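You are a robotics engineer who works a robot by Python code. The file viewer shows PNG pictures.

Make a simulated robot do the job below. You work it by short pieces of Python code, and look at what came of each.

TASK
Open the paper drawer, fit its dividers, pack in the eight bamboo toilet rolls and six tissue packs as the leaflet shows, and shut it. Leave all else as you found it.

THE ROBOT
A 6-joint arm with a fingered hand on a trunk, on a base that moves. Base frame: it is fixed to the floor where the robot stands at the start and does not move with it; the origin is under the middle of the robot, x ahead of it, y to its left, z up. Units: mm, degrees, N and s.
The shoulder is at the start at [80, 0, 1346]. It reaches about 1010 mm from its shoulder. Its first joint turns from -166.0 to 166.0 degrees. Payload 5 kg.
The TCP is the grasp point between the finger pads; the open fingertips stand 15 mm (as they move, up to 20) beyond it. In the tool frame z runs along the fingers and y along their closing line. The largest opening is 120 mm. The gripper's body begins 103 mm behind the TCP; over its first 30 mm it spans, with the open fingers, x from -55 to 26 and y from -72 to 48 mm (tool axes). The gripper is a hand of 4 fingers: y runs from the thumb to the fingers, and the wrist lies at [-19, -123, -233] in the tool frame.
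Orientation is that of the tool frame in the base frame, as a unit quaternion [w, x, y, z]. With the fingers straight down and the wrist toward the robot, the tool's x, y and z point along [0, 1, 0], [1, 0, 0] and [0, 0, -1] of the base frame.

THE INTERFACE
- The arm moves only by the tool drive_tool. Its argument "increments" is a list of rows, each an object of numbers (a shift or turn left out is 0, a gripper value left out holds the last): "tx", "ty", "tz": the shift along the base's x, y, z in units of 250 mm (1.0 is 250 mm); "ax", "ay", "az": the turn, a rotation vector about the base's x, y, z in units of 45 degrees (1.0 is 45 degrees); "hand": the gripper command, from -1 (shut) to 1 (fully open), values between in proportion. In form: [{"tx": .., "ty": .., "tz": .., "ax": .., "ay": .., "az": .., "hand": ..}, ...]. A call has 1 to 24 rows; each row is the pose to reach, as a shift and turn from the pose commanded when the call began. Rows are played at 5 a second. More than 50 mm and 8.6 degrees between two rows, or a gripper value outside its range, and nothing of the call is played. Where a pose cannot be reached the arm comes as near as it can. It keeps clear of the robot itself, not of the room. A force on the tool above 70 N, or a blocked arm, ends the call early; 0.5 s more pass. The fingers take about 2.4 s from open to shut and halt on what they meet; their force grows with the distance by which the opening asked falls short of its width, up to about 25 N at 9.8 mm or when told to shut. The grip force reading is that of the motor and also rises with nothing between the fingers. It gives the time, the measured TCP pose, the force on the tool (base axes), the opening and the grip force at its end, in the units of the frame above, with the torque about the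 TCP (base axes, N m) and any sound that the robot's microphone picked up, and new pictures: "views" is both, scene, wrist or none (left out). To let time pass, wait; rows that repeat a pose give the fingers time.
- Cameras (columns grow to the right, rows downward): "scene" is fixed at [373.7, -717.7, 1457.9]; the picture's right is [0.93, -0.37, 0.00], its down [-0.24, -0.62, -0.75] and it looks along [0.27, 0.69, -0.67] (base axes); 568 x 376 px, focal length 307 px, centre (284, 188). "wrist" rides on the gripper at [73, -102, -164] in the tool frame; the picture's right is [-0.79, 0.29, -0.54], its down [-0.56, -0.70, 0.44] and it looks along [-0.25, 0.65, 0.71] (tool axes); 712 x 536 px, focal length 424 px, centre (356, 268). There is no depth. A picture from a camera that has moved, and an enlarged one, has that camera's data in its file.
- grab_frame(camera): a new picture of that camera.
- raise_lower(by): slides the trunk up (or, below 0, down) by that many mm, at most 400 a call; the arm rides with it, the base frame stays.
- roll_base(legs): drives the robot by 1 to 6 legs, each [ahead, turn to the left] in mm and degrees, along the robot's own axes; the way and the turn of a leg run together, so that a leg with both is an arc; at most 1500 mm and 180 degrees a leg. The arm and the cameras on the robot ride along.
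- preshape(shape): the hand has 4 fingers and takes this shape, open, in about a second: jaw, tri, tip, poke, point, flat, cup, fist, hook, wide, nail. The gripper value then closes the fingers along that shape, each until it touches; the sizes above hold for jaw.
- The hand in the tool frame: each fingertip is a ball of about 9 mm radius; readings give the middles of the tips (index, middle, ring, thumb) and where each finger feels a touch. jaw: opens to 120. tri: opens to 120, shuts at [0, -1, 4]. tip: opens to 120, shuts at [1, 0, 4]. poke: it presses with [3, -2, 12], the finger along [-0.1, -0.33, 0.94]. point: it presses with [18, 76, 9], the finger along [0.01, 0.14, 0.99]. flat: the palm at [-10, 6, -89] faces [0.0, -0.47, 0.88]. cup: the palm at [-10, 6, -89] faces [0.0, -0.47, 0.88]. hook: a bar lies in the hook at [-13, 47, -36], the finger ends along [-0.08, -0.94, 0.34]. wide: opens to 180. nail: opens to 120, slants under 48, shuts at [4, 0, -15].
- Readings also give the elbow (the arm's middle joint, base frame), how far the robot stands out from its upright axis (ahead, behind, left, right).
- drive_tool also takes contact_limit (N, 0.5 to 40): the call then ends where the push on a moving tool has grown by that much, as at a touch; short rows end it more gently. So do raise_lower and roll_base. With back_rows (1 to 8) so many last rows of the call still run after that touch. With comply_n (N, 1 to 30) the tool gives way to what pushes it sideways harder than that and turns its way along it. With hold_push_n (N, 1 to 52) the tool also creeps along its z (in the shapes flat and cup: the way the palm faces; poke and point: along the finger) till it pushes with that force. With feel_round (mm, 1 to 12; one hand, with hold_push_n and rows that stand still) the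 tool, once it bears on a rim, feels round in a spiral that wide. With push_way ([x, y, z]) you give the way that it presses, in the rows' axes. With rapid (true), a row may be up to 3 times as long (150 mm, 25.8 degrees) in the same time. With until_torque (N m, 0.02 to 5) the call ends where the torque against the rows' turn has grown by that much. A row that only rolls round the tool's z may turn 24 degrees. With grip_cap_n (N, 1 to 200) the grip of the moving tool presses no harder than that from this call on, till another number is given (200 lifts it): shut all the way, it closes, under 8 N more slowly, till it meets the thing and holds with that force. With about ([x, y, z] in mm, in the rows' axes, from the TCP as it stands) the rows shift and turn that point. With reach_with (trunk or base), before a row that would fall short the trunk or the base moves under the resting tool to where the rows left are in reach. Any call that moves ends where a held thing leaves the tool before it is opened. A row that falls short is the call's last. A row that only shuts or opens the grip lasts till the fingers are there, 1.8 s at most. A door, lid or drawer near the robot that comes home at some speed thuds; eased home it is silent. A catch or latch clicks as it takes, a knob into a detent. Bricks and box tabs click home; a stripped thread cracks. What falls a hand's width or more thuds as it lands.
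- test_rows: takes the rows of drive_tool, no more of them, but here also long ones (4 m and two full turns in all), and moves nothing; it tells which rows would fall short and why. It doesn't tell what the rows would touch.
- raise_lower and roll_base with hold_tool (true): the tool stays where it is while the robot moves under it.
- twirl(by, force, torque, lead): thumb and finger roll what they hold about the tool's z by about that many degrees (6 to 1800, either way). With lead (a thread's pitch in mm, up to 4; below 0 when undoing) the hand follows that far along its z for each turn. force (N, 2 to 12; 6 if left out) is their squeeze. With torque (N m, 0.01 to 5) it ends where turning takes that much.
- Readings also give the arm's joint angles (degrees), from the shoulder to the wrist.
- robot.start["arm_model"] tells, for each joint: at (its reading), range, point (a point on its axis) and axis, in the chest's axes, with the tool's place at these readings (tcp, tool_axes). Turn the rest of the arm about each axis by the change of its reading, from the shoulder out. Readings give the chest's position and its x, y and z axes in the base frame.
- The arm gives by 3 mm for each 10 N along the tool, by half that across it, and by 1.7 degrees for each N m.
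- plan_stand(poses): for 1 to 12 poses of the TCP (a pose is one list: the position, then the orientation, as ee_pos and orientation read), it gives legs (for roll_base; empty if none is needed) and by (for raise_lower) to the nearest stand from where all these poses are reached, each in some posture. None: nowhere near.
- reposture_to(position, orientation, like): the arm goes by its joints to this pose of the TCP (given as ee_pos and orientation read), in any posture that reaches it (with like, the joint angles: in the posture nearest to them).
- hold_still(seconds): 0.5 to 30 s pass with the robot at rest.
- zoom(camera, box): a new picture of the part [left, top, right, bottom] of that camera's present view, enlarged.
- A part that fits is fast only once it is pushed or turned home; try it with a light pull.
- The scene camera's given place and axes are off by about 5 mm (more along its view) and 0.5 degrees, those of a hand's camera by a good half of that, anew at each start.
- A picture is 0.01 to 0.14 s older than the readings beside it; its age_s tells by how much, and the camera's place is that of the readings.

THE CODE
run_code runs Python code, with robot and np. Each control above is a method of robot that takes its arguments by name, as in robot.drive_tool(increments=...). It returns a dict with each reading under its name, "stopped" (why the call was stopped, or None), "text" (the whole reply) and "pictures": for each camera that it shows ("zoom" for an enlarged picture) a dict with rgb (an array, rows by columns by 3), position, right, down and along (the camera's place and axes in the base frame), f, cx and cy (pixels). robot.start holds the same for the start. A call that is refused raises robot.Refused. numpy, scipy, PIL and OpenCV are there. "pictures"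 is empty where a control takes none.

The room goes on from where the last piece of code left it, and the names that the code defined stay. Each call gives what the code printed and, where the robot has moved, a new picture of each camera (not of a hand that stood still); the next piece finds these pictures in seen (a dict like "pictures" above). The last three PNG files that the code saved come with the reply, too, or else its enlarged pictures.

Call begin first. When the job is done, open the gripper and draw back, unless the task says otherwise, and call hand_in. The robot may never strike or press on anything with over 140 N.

Request:
begin()

```text
The code runs in /workdir/runs/start0.
clock: 0.0
ee_pos: [459.7, 378.9, 967.0]
orientation: [0.0, 0.707, 0.707, 0.0]
wrist_force: [-0.4, -1.0, -0.1]
ft_torque: [-0.02, 0.02, -0.03]
finger_gap: 119.7
grip_force: 0.0
shape: jaw
fingertips: [[7.5, 67.8, 3.5], [-13.3, 69.2, 4.6], [-36.1, 69.8, -0.1], [0.0, -69.2, 2.6]]
joint angles: [-54.5, 20.8, 0.0, 116.0, -31.4, -110.0, 36.4]
elbow: [184.0, 149.3, 977.2]
trunk travel left (down, up): [-625.0, 215.0]
robot x, y, heading: [-1.4, 1.9, -0.2]
stands out: [551.0, 296.0, 470.0, 338.0]
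chest position: [1.4, 0.4, 1345.1]
chest axes: [[1.0, 0.0, -0.0001], [0.0, 1.0, -0.0001], [0.0001, 0.0001, 1.0]]
at 0 s; pictures: scene, wrist
```

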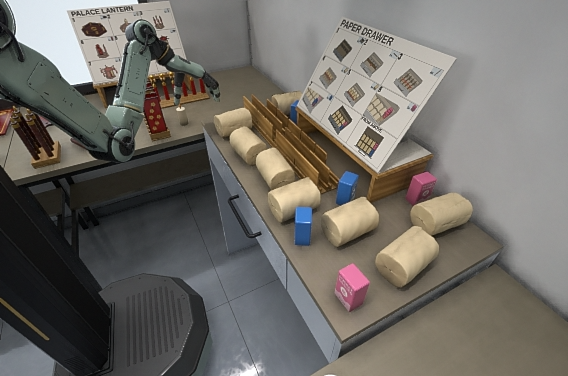

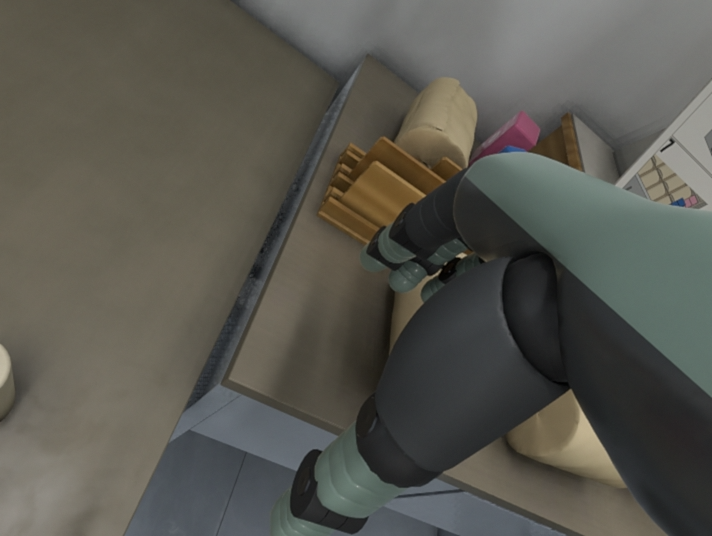

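```python
import numpy as np
from PIL import Image
print(robot.start.keys())
print(robot.start['arm_model'])
print(robot.start['text'])
for k,v in robot.start['pictures'].items():
    print(k,{a:b for a,b in v.items() if a!='rgb'})
r=robot.zoom(camera='scene',box=[290,10,465,180])
print(r['pictures']['zoom']['rgb'].shape)
r=robot.zoom(camera='scene',box=[200,80,370,230])
r=robot.zoom(camera='scene',box=[260,150,510,330])
```

```text
dict_keys(['stopped', 'text', 'clock', 'ee_pos', 'orientation', 'wrist_force', 'ft_torque', 'finger_gap', 'grip_force', 'shape', 'fingertips', 'joint angles', 'elbow', 'trunk travel left (down, up)', 'robot x, y, heading', 'stands out', 'chest position', 'chest axes', 'pictures', 'arm_model'])
{'at': [-54.55, 20.8, 0.0, 115.98, -31.43, -110.05, 36.43], 'range': [[-164.0, 164.0], [-66.0, 124.0], [0.0, 0.0], [2.0, 147.0], [-164.0, 164.0], [-115.0, 115.0], [-172.0, 172.0]], 'point': [[79.9, -0.2, 105.1], [79.9, -0.2, 0.1], [105.1, 35.2, -114.1], [184.8, 147.1, -366.8], [244.3, 230.7, -314.0], [336.2, 359.7, -145.6], [378.3, 359.7, -201.5]], 'axis': [[0.0001, 0.0001, -1.0], [0.8146, -0.58, 0.0], [0.0, 0.0, 0.0], [0.8146, -0.58, 0.0], [0.3972, 0.5578, 0.7287], [0.4746, -0.8045, 0.3571], [0.6017, 0.0004, -0.7987]], 'slides': [False, False, False, False, False, False, False], 'tcp': [459.0, 379.2, -378.6], 'tool_axes': [[-0.0004, 1.0, 0.0003], [1.0, 0.0004, -0.0002], [-0.0002, 0.0003, -1.0]]}
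clock: 0.0
ee_pos: [459.7, 378.9, 967.0]
orientation: [0.0, 0.707, 0.707, 0.0]
wrist_force: [-0.4, -1.0, -0.1]
ft_torque: [-0.02, 0.02, -0.03]
finger_gap: 119.7
grip_force: 0.0
shape: jaw
fingertips: [[7.5, 67.8, 3.5], [-13.3, 69.2, 4.6], [-36.1, 69.8, -0.1], [0.0, -69.2, 2.6]]
joint angles: [-54.5, 20.8, 0.0, 116.0, -31.4, -110.0, 36.4]
elbow: [184.0, 149.3, 977.2]
trunk travel left (down, up): [-625.0, 215.0]
robot x, y, heading: [-1.4, 1.9, -0.2]
stands out: [551.0, 296.0, 470.0, 338.0]
chest position: [1.4, 0.4, 1345.1]
chest axes: [[1.0, 0.0, -0.0001], [0.0, 1.0, -0.0001], [0.0001, 0.0001, 1.0]]
scene {'position': array([ 373.7, -717.7, 1457.9]), 'right': array([ 0.9304, -0.3666,  0.    ]), 'down': array([-0.2441, -0.6196, -0.746 ]), 'along': array([ 0.2735,  0.6941, -0.6659]), 'f': 306.8, 'cx': 284.0, 'cy': 188.0, 'age_s': 0.091}
wrist {'position': array([ 357.5,  452.5, 1132.5]), 'right': array([ 0.2884, -0.79  ,  0.541 ]), 'down': array([-0.7008, -0.5591, -0.4429]), 'along': array([ 0.6524, -0.2515, -0.7149]), 'f': 424.1, 'cx': 356.0, 'cy': 268.0, 'age_s': 0.071}
(376, 568, 3)
at 0 s; pictures: 002_zoom.png, 003_zoom.png, 004_zoom.png
```

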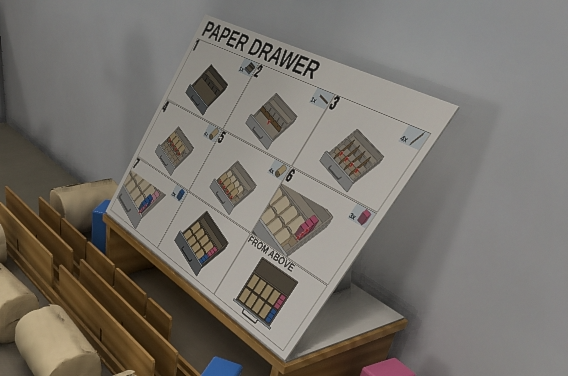

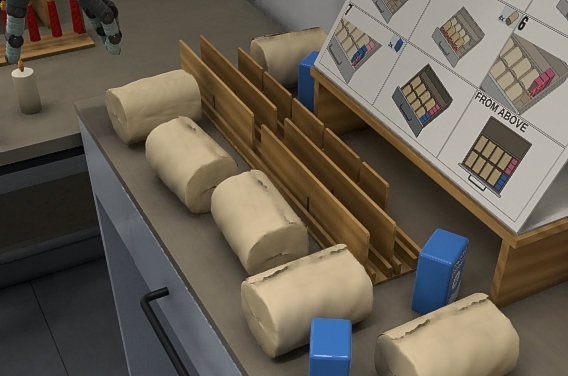

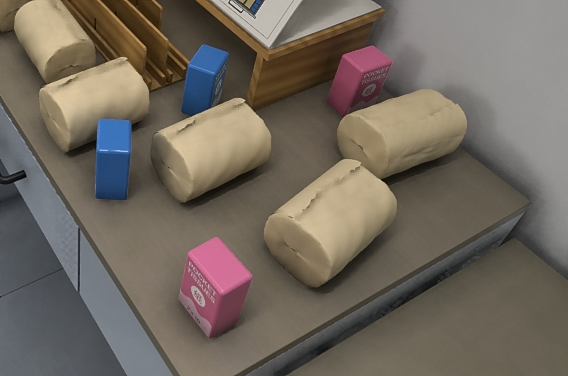

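```python
import cv2
def zs(cam,box):
    return robot.zoom(camera=cam,box=box)['pictures']['zoom']
def save(img,name,scale=1):
    im=Image.fromarray(img)
    if scale!=1: im=im.resize((int(im.width*scale),int(im.height*scale)),Image.LANCZOS)
    im.save(name)
a=zs('scene',[310,25,400,85]); save(a['rgb'],'a.png',2)
a=zs('scene',[360,40,450,100]); save(a['rgb'],'b.png',2)
a=zs('scene',[295,70,385,130]); save(a['rgb'],'c.png',2)
print({k:v for k,v in a.items() if k!='rgb'})
```

```text
{'position': array([ 373.7, -717.7, 1457.9]), 'right': array([ 0.9304, -0.3666,  0.    ]), 'down': array([-0.2441, -0.6196, -0.746 ]), 'along': array([ 0.2735,  0.6941, -0.6659]), 'f': 1922.5, 'cx': -66.9, 'cy': 739.5, 'age_s': 0.091}
at 0 s; pictures: a.png, b.png, c.png
```

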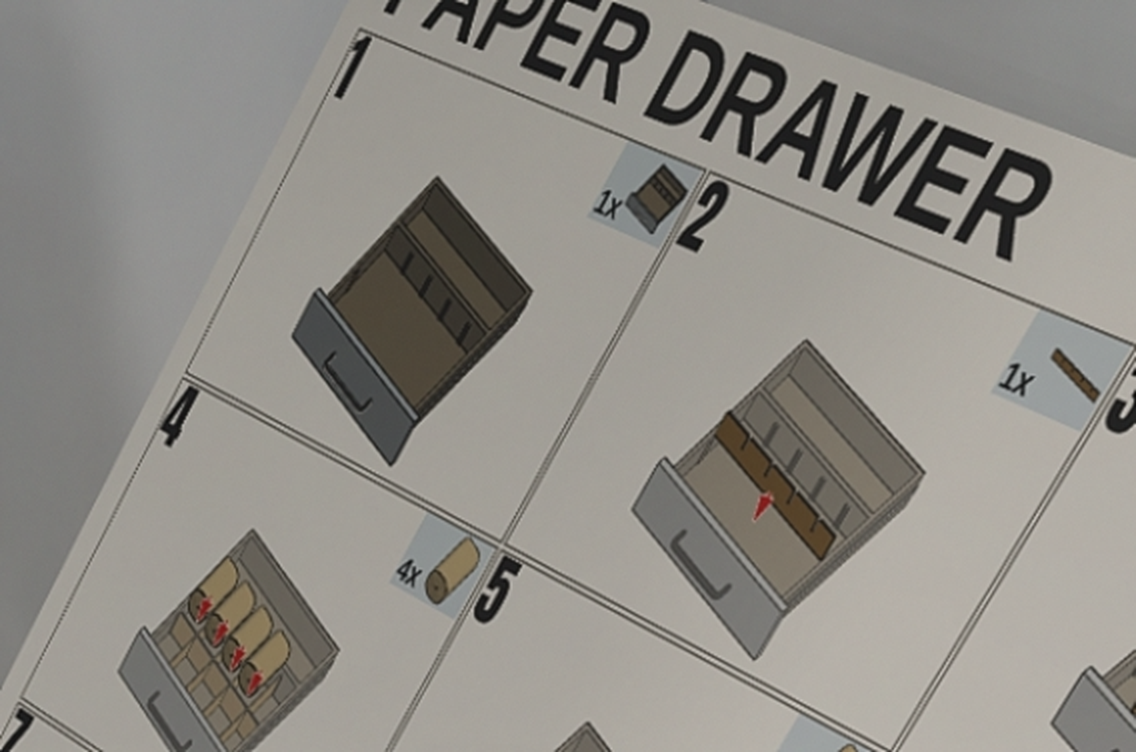

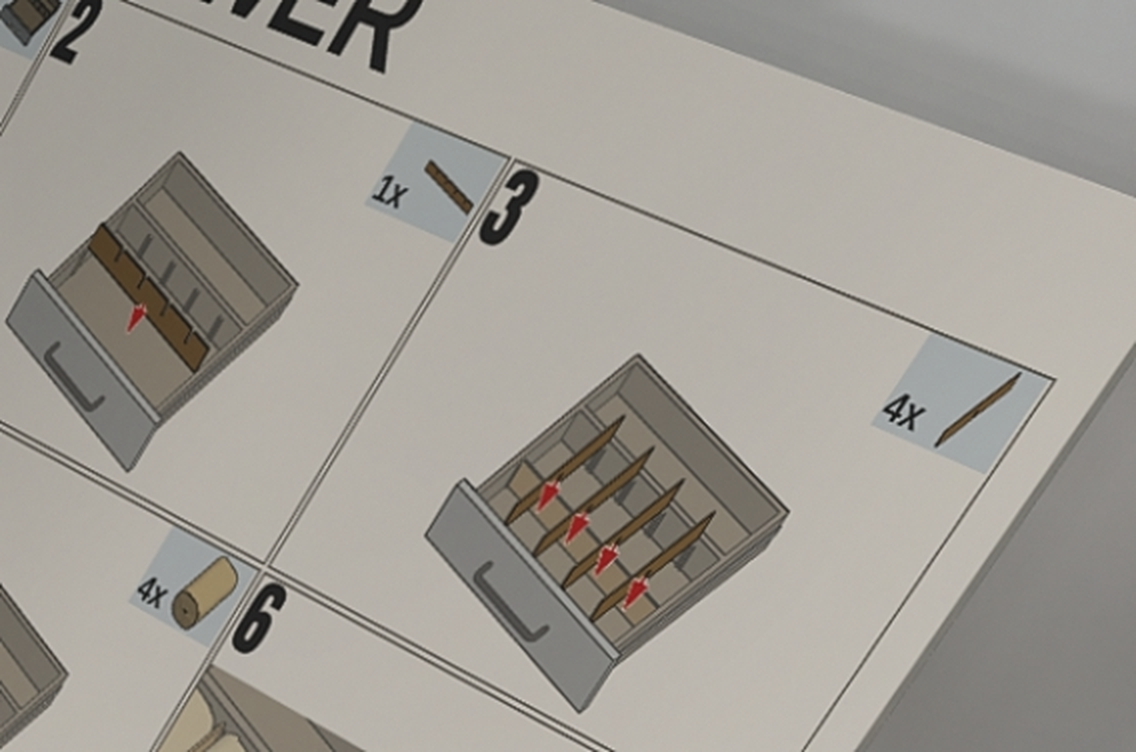

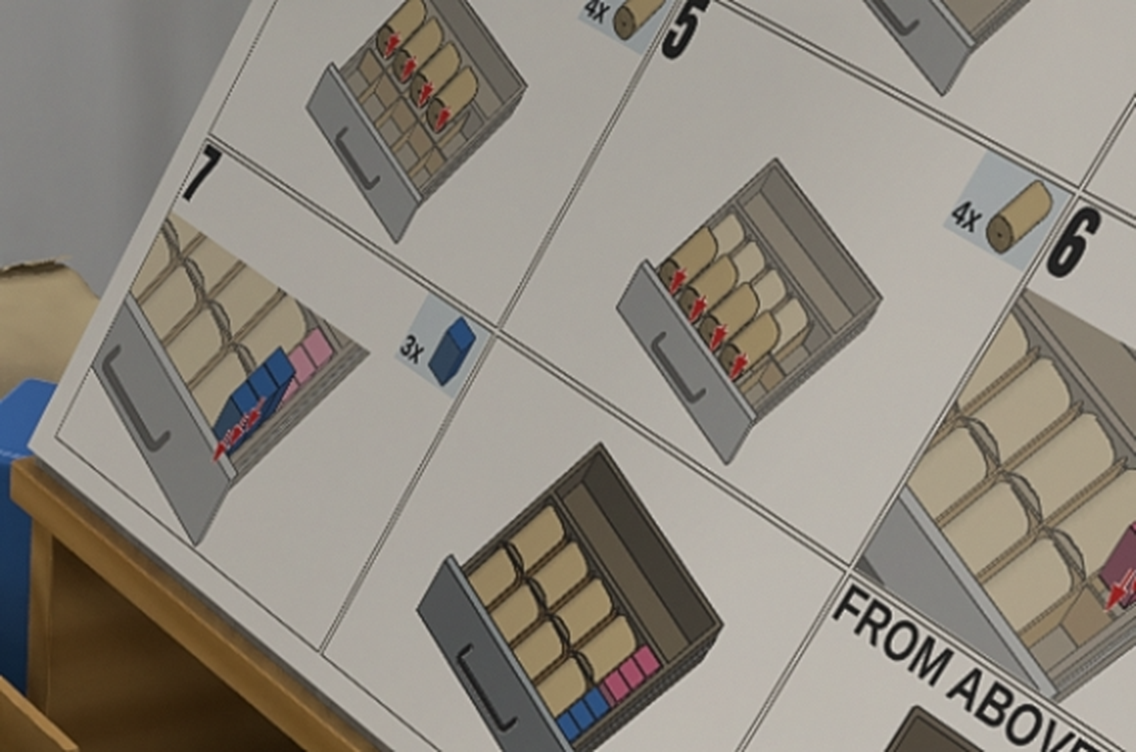

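```python
a=zs('scene',[340,85,430,145]); save(a['rgb'],'a.png',2)
a=zs('scene',[320,105,410,165]); save(a['rgb'],'b.png',2)
a=zs('scene',[180,130,360,330]); save(a['rgb'],'c.png',2)
```

```text
at 0 s; pictures: a.png, b.png, c.png
```

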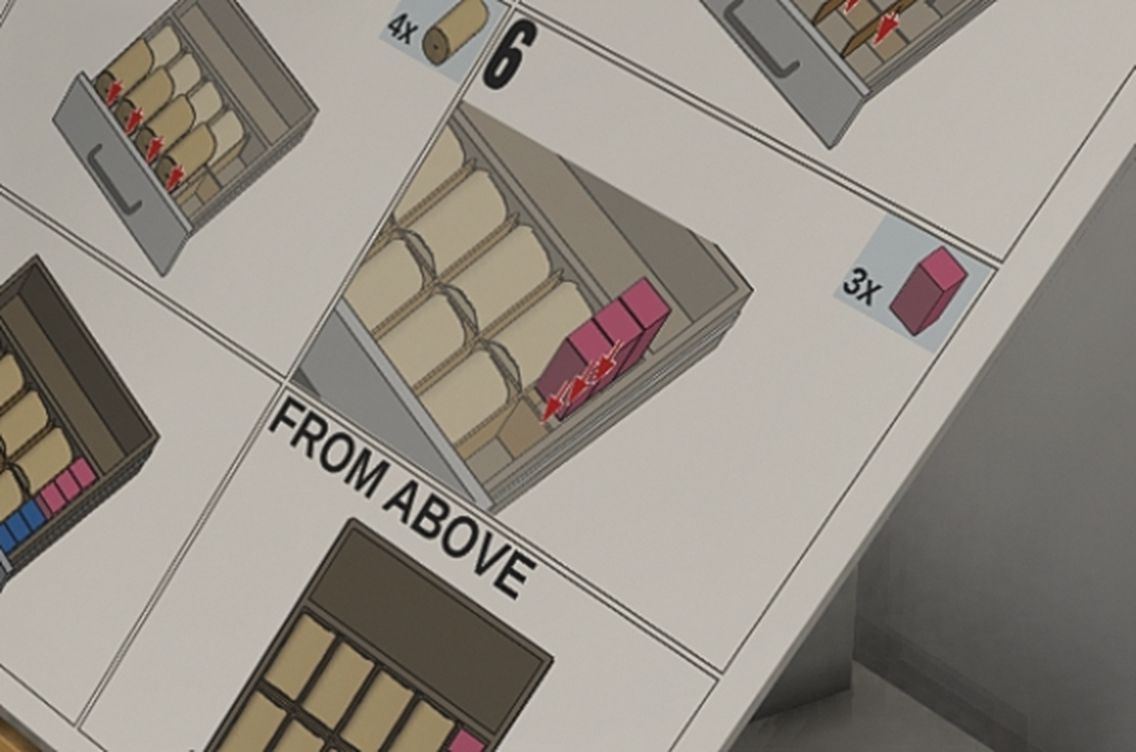

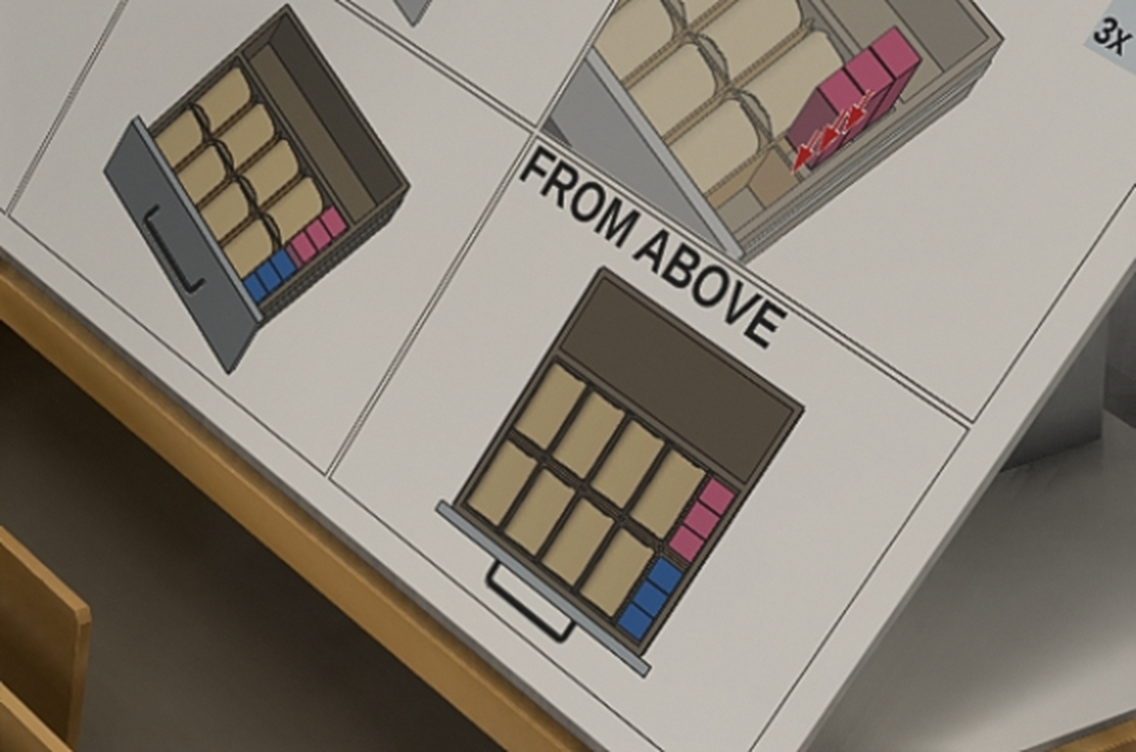

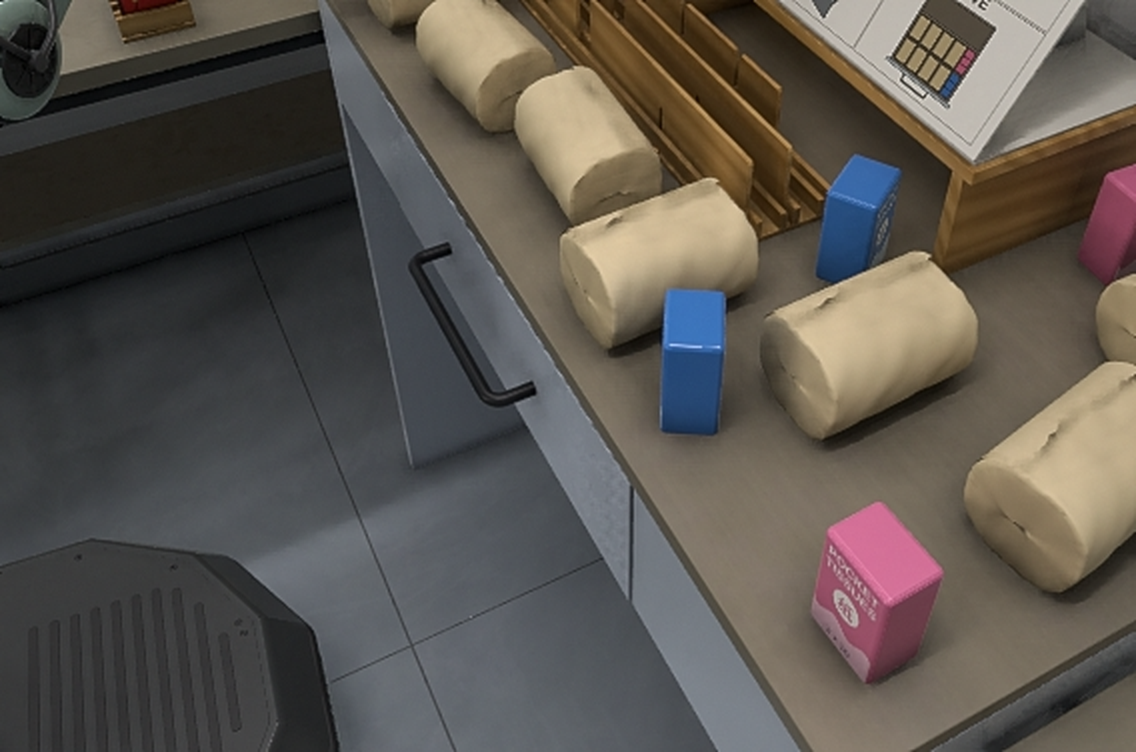

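```python
from scipy.spatial.transform import Rotation as Rot
np.set_printoptions(precision=1,suppress=True,linewidth=160)
def ray(c,u,v):
    d=np.array(c['along'])+np.array(c['right'])*(u-c['cx'])/c['f']+np.array(c['down'])*(v-c['cy'])/c['f']
    return np.array(c['position'],float),d/np.linalg.norm(d)
def onplane(c,u,v,val,ax=2):
    o,d=ray(c,u,v); return o+d*(val-o[ax])/d[ax]
def proj(c,p):
    q=np.array(p,float)-c['position']
    z=q@c['along']
    return np.stack([c['cx']+c['f']*(q@c['right'])/z,c['cy']+c['f']*(q@c['down'])/z],-1)
def tri(*obs):
    A=np.zeros((3,3));b=np.zeros(3);R=[]
    for c,u,v in obs:
        o,d=ray(c,u,v);M=np.eye(3)-np.outer(d,d);A+=M;b+=M@o;R.append((o,M))
    p=np.linalg.solve(A,b)
    return p,[round(float(np.linalg.norm(M@(p-o))),1) for o,M in R]
S0=robot.start['pictures']['scene'];W0=robot.start['pictures']['wrist']
print(tri((S0,203.5,124.5),(W0,223,383)))
for z in [780,800,820]:
    print(z,[onplane(S0,u,v,z) for u,v in [(203.5,124.5),(341,341),(502,247)]], onplane(W0,223,383,z),onplane(W0,367,54,z))
a=zs('scene',[190,80,330,172]); save(a['rgb'],'a.png',2)
a=zs('wrist',[300,40,600,266]); save(a['rgb'],'b.png',1.5)
```

```text
(array([470.3, 406. , 831.6]), [1.3, 1.3])
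780 [array([479.6, 499.7, 780. ]), array([ 585.7, -510.7,  780. ]), array([1117.2, -454.3,  780. ])] [488. 398. 780.] [1105.9  460.   780. ]
800 [array([476.5, 463.7, 800. ]), array([ 579.5, -516.8,  800. ]), array([1095.2, -462.1,  800. ])] [480.6 401.1 800. ] [1063.4  459.6  800. ]
820 [array([473.3, 427.8, 820. ]), array([ 573.2, -522.9,  820. ]), array([1073.3, -469.9,  820. ])] [473.2 404.2 820. ] [1021.   459.1  820. ]
at 0 s; pictures: a.png, b.png
```

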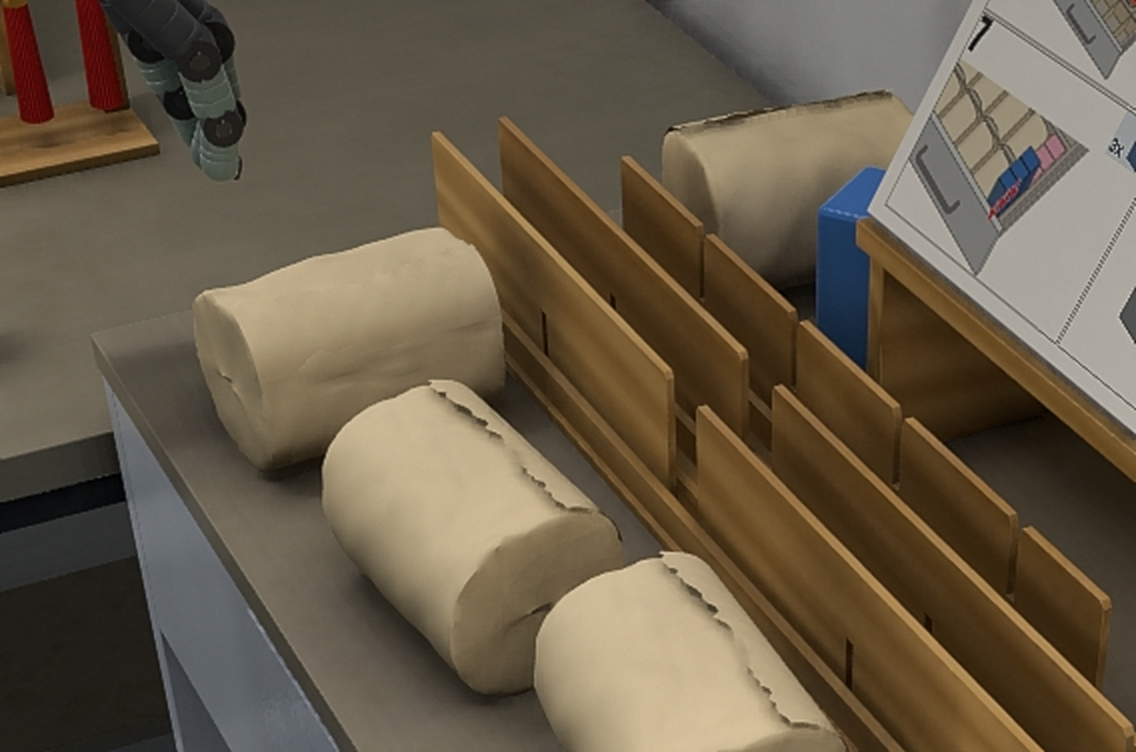

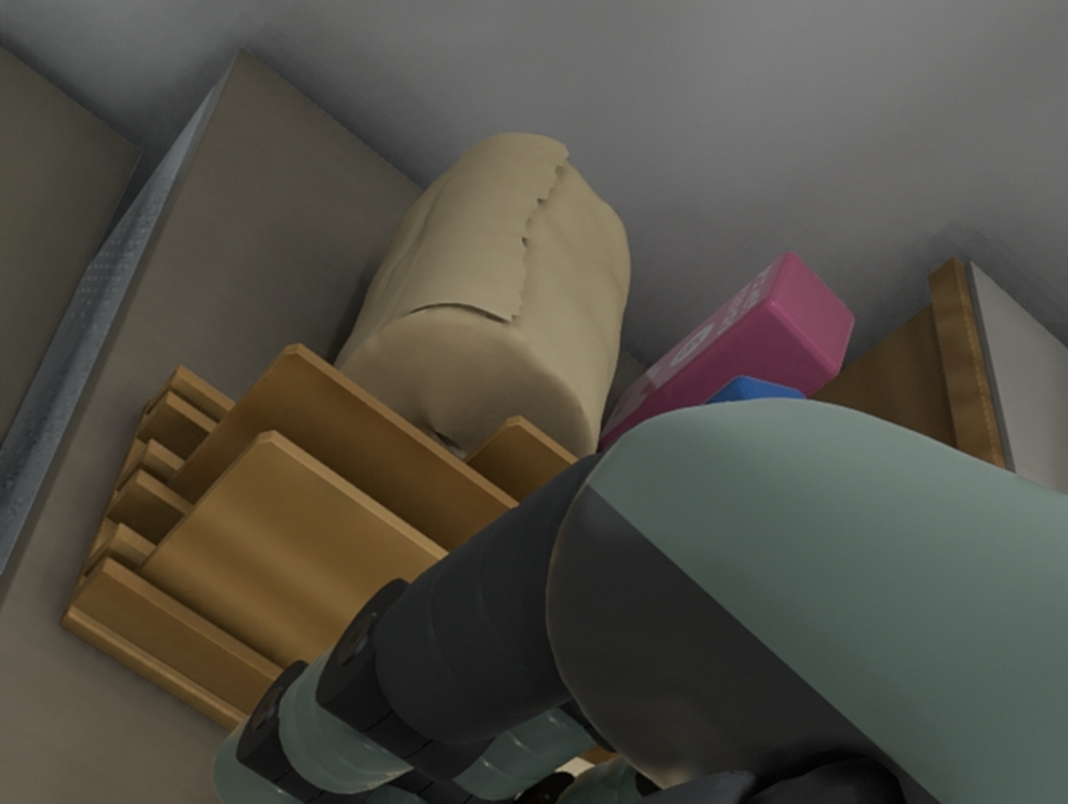

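```python
AM=robot.start['arm_model']
q0=np.array(AM['at']);PT=np.array(AM['point']);AX=np.array(AM['axis']);RNG=np.array(AM['range'])
T0p=np.array(AM['tcp']);T0R=np.array(AM['tool_axes']).T
def fk(q):
    R=np.eye(3);t=np.zeros(3);pts=[]
    for i in range(7):
        pts.append(R@PT[i]+t)
        if np.linalg.norm(AX[i])<0.5: continue
        Ri=Rot.from_rotvec(AX[i]/np.linalg.norm(AX[i])*np.radians(q[i]-q0[i])).as_matrix()
        t=t+R@(PT[i]-Ri@PT[i]);R=R@Ri
    return R@T0p+t,R@T0R,np.array(pts)
print(fk(q0))
print(fk(np.zeros(7)))
ST=dict(robot.start)
def upd(r):
    global ST
    ST.update({k:v for k,v in r.items() if k not in('pictures',)})
    return r
def q2R(q): return Rot.from_quat([q[1],q[2],q[3],q[0]]).as_matrix()
def R2q(R):
    x=Rot.from_matrix(R).as_quat();return [float(x[3]),float(x[0]),float(x[1]),float(x[2])]
r=robot.hold_still(seconds=0.5);print(r['text'])
# rectified top view from the scene camera
def topview(c,z,x0,x1,y0,y1,s=1.0):
    ys=np.arange(y1,y0,-1/s);xs=np.arange(x1,x0,-1/s)
    Y,X=np.meshgrid(ys,xs)
    P=np.stack([X,Y,np.full_like(X,z)],-1)
    uv=proj(c,P).astype(np.float32)
    return cv2.remap(c['rgb'],uv[...,0]-0.5,uv[...,1]-0.5,cv2.INTER_CUBIC)
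save(topview(S0,832,100,1200,-700,700,0.8),'a.png')
save(S0['rgb'],'b.png',2)
```

```text
(array([ 459. ,  379.2, -378.6]), array([[-0.,  1., -0.],
       [ 1.,  0.,  0.],
       [ 0., -0., -1.]]), array([[  79.9,   -0.2,  105.1],
       [  79.9,   -0.2,    0.1],
       [ 105.1,   35.2, -114.1],
       [ 184.8,  147.1, -366.8],
       [ 244.3,  230.7, -314. ],
       [ 336.2,  359.7, -145.6],
       [ 378.3,  359.7, -201.5]]))
(array([   37.8,    19.3, -1007. ]), array([[-0. ,  0.8, -0.6],
       [ 1. ,  0. ,  0. ],
       [ 0. , -0.6, -0.8]]), array([[  79.9,   -0.2,  105.1],
       [  79.9,   -0.2,    0.1],
       [  80. ,   -0.2, -122.1],
       [ 118.6,   -0.2, -407.1],
       [  80. ,   -0.1, -515.8],
       [  79.9,   -0.1, -747. ],
       [  79.9,   -0.1, -817. ]]))
clock: 0.5
ee_pos: [459.6, 378.9, 966.9]
orientation: [0.0, 0.707, 0.707, 0.0]
wrist_force: [-0.2, 0.5, -0.2]
mean force: [0.05, 0.09, -0.05]
ft_torque: [-0.02, 0.01, 0.04]
finger_gap: 119.7
grip_force: 0.0
shape: jaw
fingertips: [[7.5, 67.8, 3.5], [-13.3, 69.2, 4.6], [-36.1, 69.8, -0.1], [0.0, -69.2, 2.6]]
joint angles: [-54.6, 20.8, 0.0, 116.0, -31.4, -110.1, 36.4]
elbow: [184.0, 149.3, 977.2]
trunk travel left (down, up): [-625.0, 215.0]
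robot x, y, heading: [-1.4, 1.9, -0.2]
stands out: [551.0, 296.0, 470.0, 338.0]
chest position: [1.4, 0.4, 1345.1]
chest axes: [[1.0, 0.0, 0.0], [0.0, 1.0, -0.0001], [0.0, 0.0001, 1.0]]
at 1 s; pictures: scene, wrist, a.png, b.png
```

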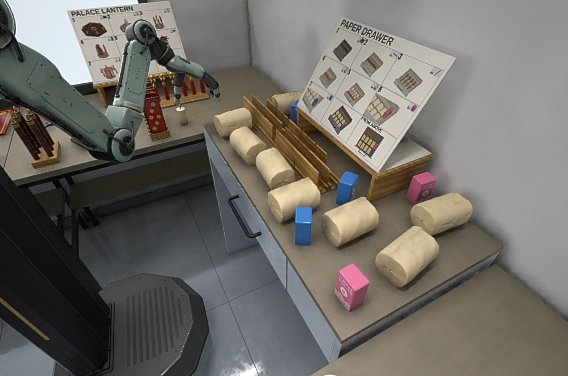

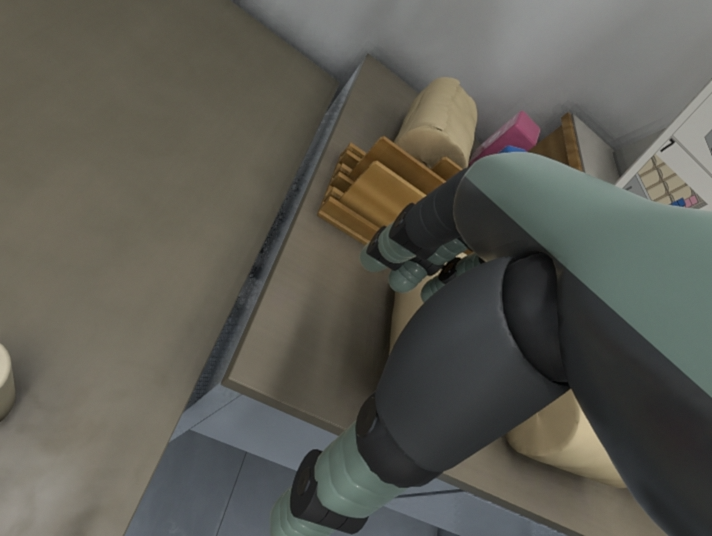

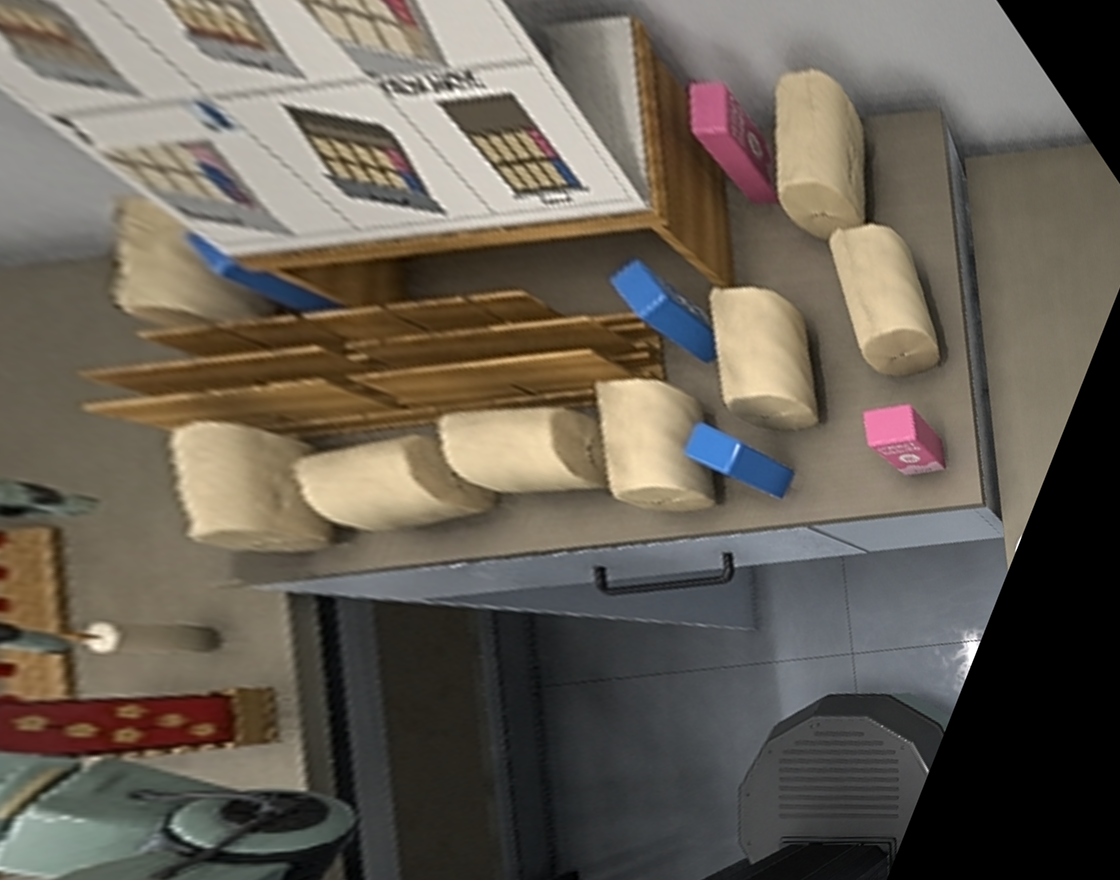

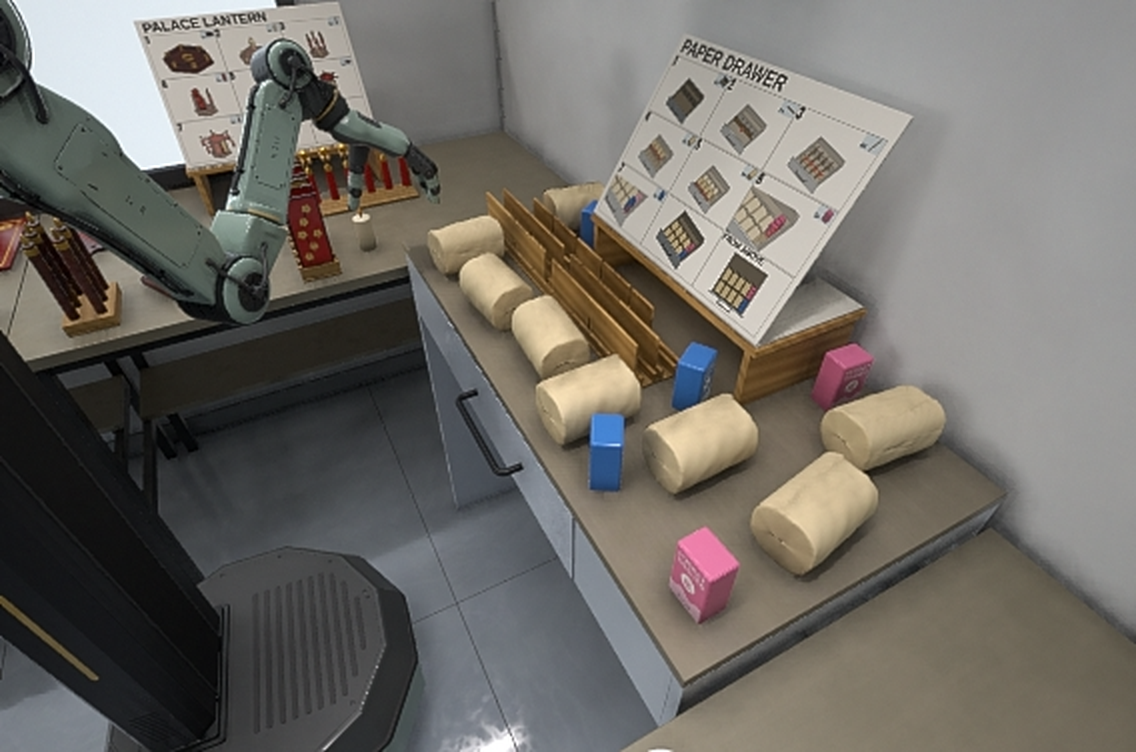

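```python
from scipy.optimize import least_squares
def P(): return np.array(ST['ee_pos'],float)
def RR(): return q2R(ST['orientation'])
def Rz(a): return Rot.from_euler('z',a,degrees=True).as_matrix()
def Ry(a): return Rot.from_euler('y',a,degrees=True).as_matrix()
def Rx(a): return Rot.from_euler('x',a,degrees=True).as_matrix()
RD=np.array([[0,1,0],[1,0,0],[0,0,-1.]])
def brief(r=None):
    r=r or ST
    print('t',r.get('clock'),'pos',r['ee_pos'],'F',r['wrist_force'],'T',r['ft_torque'],'gap',r['finger_gap'],'grip',r['grip_force'],'q',r['joint angles'],'elb',r['elbow'],'STOP' if r.get('stopped') else '',r.get('stopped') or '')
    known=('clock','ee_pos','orientation','wrist_force','ft_torque','finger_gap','grip_force','shape','fingertips','joint angles','elbow','trunk travel','robot x','stands out','chest')
    for l in r['text'].split('\n'):
        if not l.startswith(known): print('   >',l)
def mkrows(dp,rv,n,hand=None):
    rows=[]
    for i in range(1,n+1):
        s=i/n
        d=dict(tx=dp[0]*s/250,ty=dp[1]*s/250,tz=dp[2]*s/250,ax=rv[0]*s/45,ay=rv[1]*s/45,az=rv[2]*s/45)
        d={k:float(v) for k,v in d.items()}
        if hand is not None: d['hand']=float(hand)
        rows.append(d)
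    return rows
def rel(dp,rv=(0,0,0),hand=None,step=35,astep=6,hold=0,**kw):
    dp=np.array(dp,float);rv=np.array(rv,float)
    n=max(1,int(np.ceil(max(np.linalg.norm(dp)/step,np.linalg.norm(rv)/astep))))
    k=int(np.ceil(n/(24-hold)));m=int(np.ceil(n/k))
    for j in range(k):
        rows=mkrows(dp/k,rv/k,m,hand)
        if j==k-1: rows+= [dict(rows[-1]) for _ in range(hold)]
        r=upd(robot.drive_tool(increments=rows,**kw))
        if r['stopped']: break
    return r
def goto(p=None,R=None,**kw):
    dp=np.zeros(3) if p is None else np.array(p,float)-P()
    rv=np.zeros(3) if R is None else np.degrees(Rot.from_matrix(R@RR().T).as_rotvec())
    return rel(dp,rv,**kw)
def ik(p,R,qs=None,chest=None,CR=None):
    chest=np.array(ST['chest position']) if chest is None else np.array(chest,float)
    CR=np.array(ST['chest axes']).T if CR is None else CR
    pl=CR.T@(np.array(p)-chest);Rl=CR.T@R
    idx=[0,1,3,4,5,6]
    qs=np.array(ST['joint angles'] if qs is None else qs,float)
    def f(x):
        q=np.zeros(7);q[idx]=x;a,b,_=fk(q)
        return np.r_[a-pl,200*Rot.from_matrix(b@Rl.T).as_rotvec()]
    x0=np.clip(qs[idx],RNG[idx,0]+.1,RNG[idx,1]-.1)
    s=least_squares(f,x0,bounds=(RNG[idx,0],RNG[idx,1]))
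    q=np.zeros(7);q[idx]=s.x
    pts=fk(q)[2]@CR.T+chest
    return q,float(np.linalg.norm(s.fun)),pts
def grab(cam='wrist'): return robot.grab_frame(camera=cam)['pictures'][cam]
r=upd(robot.raise_lower(by=200));brief()
ims=[]
for s in ['flat','fist','hook','tip']:
    r=upd(robot.preshape(shape=s));print(s,r['fingertips'],r['finger_gap']);ims.append(grab()['rgb'])
save(np.vstack([np.hstack(ims[:2]),np.hstack(ims[2:])]),'a.png')
```

```text
t 3.5 pos [459.5, 379.7, 1166.7] F [-0.1, 0.4, 0.1] T [0.01, -0.02, 0.02] gap 119.7 grip 0.1 q [-54.6, 20.9, 0.0, 115.9, -31.5, -110.2, 36.4] elb [185.1, 147.6, 1178.3]  
flat [[14.1, 111.8, -25.0], [-13.5, 123.4, -20.1], [-41.5, 113.2, -24.3], [56.0, 63.3, -54.5]] 115.2
fist [[6.7, -7.5, -63.3], [-12.6, -8.6, -64.8], [-32.4, -12.1, -70.4], [26.7, 24.6, -23.0]] 0.3
hook [[11.0, 43.6, -16.6], [-12.7, 46.1, -12.3], [-37.1, 43.4, -15.2], [58.1, 59.3, -49.9]] 39.8
tip [[0.4, 68.2, 4.2], [-11.9, -4.3, -52.9], [-33.0, -6.9, -60.0], [6.6, -64.5, 3.9]] 114.6
at 8 s; pictures: scene, wrist, a.png
```

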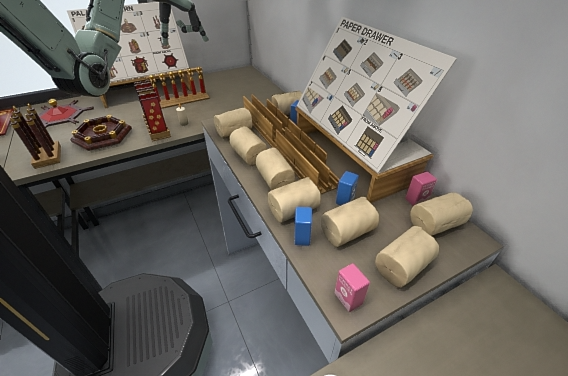

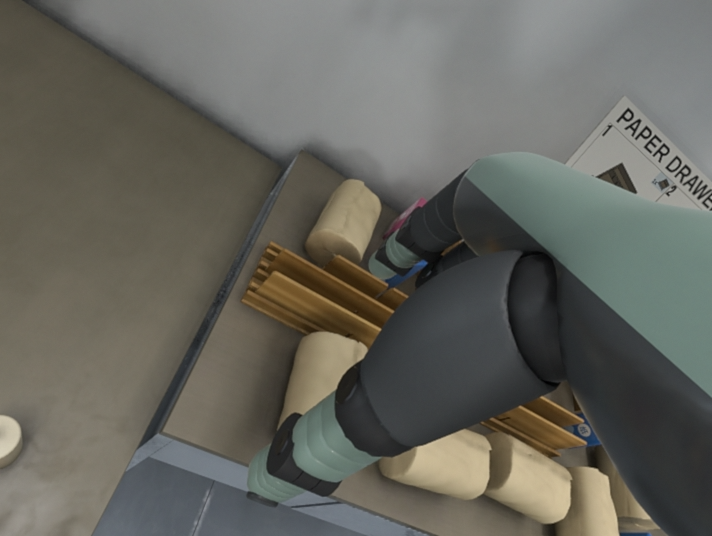

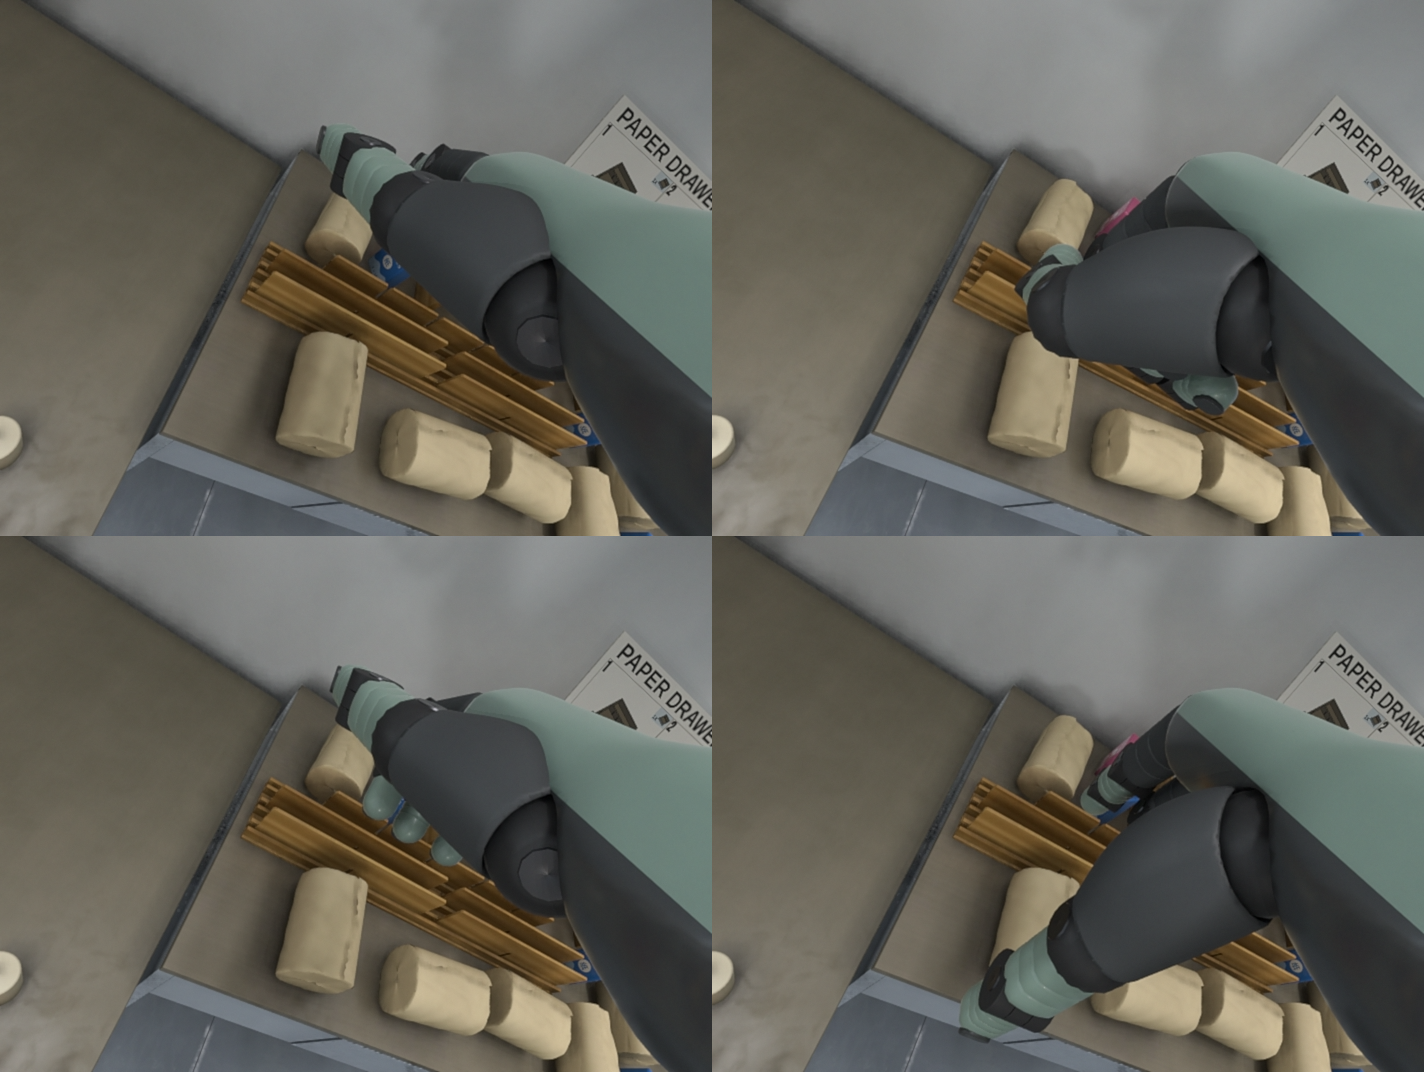

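```python
r=upd(robot.preshape(shape='flat'))
V=[grab()]
print(ST['chest position'])
q=None
for p in [(600,300,1150),(600,100,1150),(600,-100,1150),(620,-300,1150),(620,-450,1150),(450,0,1150),(450,0,1000),(350,0,800),(250,0,800),(700,0,950),(950,-300,900),(850,-300,900)]:
    q,e,pts=ik(p,RD,q);print(p,q,round(e,1),pts[3])
```

```text
[0.7, -0.4, 1544.6]
(600, 300, 1150) [-35.3  24.4   0.  106.4 -20.6 -98.7  26.3] 0.0 [ 246.7  117.2 1190. ]
(600, 100, 1150) [ -11.6   15.2    0.   121.6   -7.  -100.3    8. ] 0.0 [ 221.5   28.3 1161.8]
(600, -100, 1150) [  16.7   16.2    0.   120.    10.1 -100.2  -11.7] 0.0 [ 225.   -43.9 1164.4]
(620, -300, 1150) [ 37.4  29.    0.   98.5  21.6 -96.1 -29. ] 0.0 [ 264.1 -141.1 1207.2]
(620, -450, 1150) [ 48.4  42.6   0.   73.1  26.8 -89.1 -42.4] 0.0 [ 282.4 -227.8 1270.9]
(450, 0, 1150) [   4.4   -3.9    0.   146.7    2.7 -105.8   -2.7] 0.0 [  91.3   -1.4 1135.8]
(450, 0, 1000) [  4.4 -17.1   0.  128.7   2.7 -74.6  -4.2] 0.0 [  -2.3    5.7 1144.2]
(350, 0, 800) [  7.3 -29.3   0.  102.1   7.5 -36.2 -11.9] 0.0 [ -83.5   20.5 1170.6]
(250, 0, 800) [ 22.1 -41.4   0.  106.   25.1 -32.2 -39.6] 0.0 [-142.1   89.7 1213.7]
(700, 0, 950) [  2.2  16.9   0.   82.4   1.5 -62.3  -2.4] 0.0 [ 235.7   -6.5 1166.2]
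(950, -300, 900) [ 21.3  53.9   0.   11.9  23.1 -16.8 -37.6] 133.4 [ 408.3 -128.5 1336. ]
(850, -300, 900) [ 25.   52.5   0.   11.9  27.7 -23.7 -44.7] 64.1 [ 394.9 -146.9 1327.7]
at 9 s; pictures: scene, wrist
```

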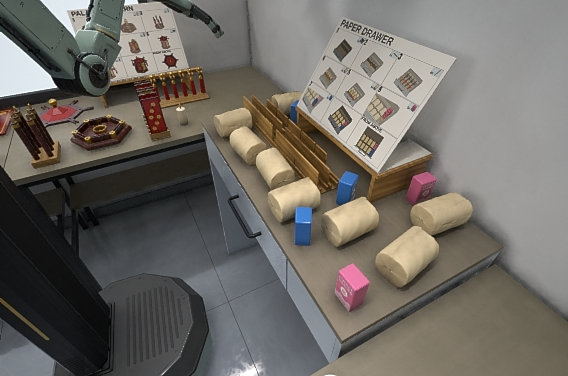

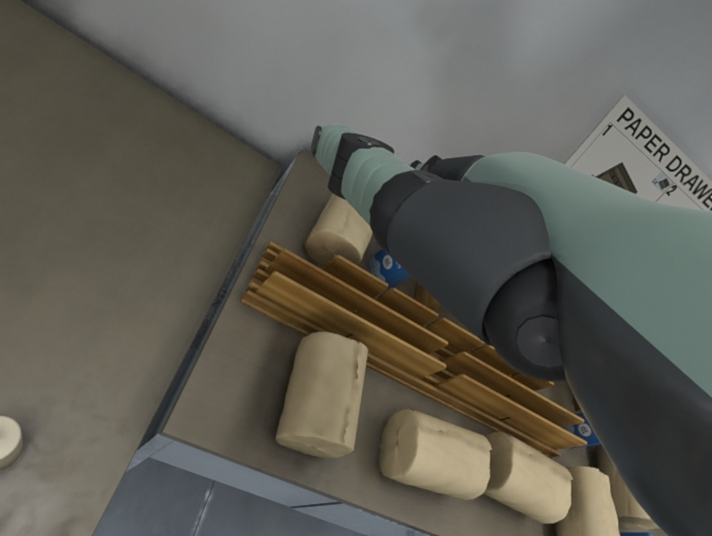

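```python
for i,p in enumerate([(620,280,1130),(600,60,1130),(600,-150,1130),(640,-350,1130),(700,-480,1130)]):
    goto(p,RD);brief();V.append(grab())
save(np.vstack([np.hstack([V[1]['rgb'],V[2]['rgb']]),np.hstack([V[3]['rgb'],V[4]['rgb']])]),'a.png')
```

```text
t 10.6 pos [621.0, 280.7, 1130.3] F [-0.2, -0.8, -0.3] T [0.02, -0.04, 0.01] gap 0.1 grip 0.1 q [-31.9, 23.6, 0.0, 103.7, -18.5, -94.5, 25.0] elb [248.2, 105.7, 1186.2]  
   > joints allow a turn about the tool's z of: [50.0, -120.0]
t 12.6 pos [600.5, 61.1, 1128.8] F [0.2, 0.0, 0.2] T [-0.03, 0.01, 0.02] gap 0.1 grip 0.1 q [-5.9, 12.7, 0.0, 120.8, -3.5, -96.7, 4.3] elb [207.3, 11.0, 1157.3]  
   > joints allow a turn about the tool's z of: [60.0, -80.0]
t 14.5 pos [599.3, -149.4, 1129.6] F [-0.4, -0.3, -0.6] T [0.01, 0.02, 0.0] gap 0.1 grip 0.1 q [23.3, 16.4, 0.0, 115.4, 14.0, -97.0, -17.2] elb [221.7, -56.4, 1165.1]  
   > joints allow a turn about the tool's z of: [80.0, -60.0]
t 16.4 pos [637.2, -354.2, 1130.2] F [-0.7, -0.9, 0.2] T [-0.03, 0.0, 0.01] gap 0.1 grip 0.1 q [40.7, 33.9, 0.0, 85.9, 23.2, -90.2, -34.5] elb [273.2, -168.0, 1228.1]  
   > joints allow a turn about the tool's z of: [130.0, -70.0]
t 17.9 pos [701.9, -481.5, 1130.4] F [-0.5, 0.1, -0.2] T [-0.04, -0.01, 0.0] gap 0.1 grip 0.0 q [45.0, 57.4, 0.0, 40.1, 26.5, -71.5, -47.8] elb [335.6, -255.7, 1355.7]  
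   > joints allow a turn about the tool's z of: [100.0, -10.0]
at 18 s; pictures: scene, wrist, a.png
```

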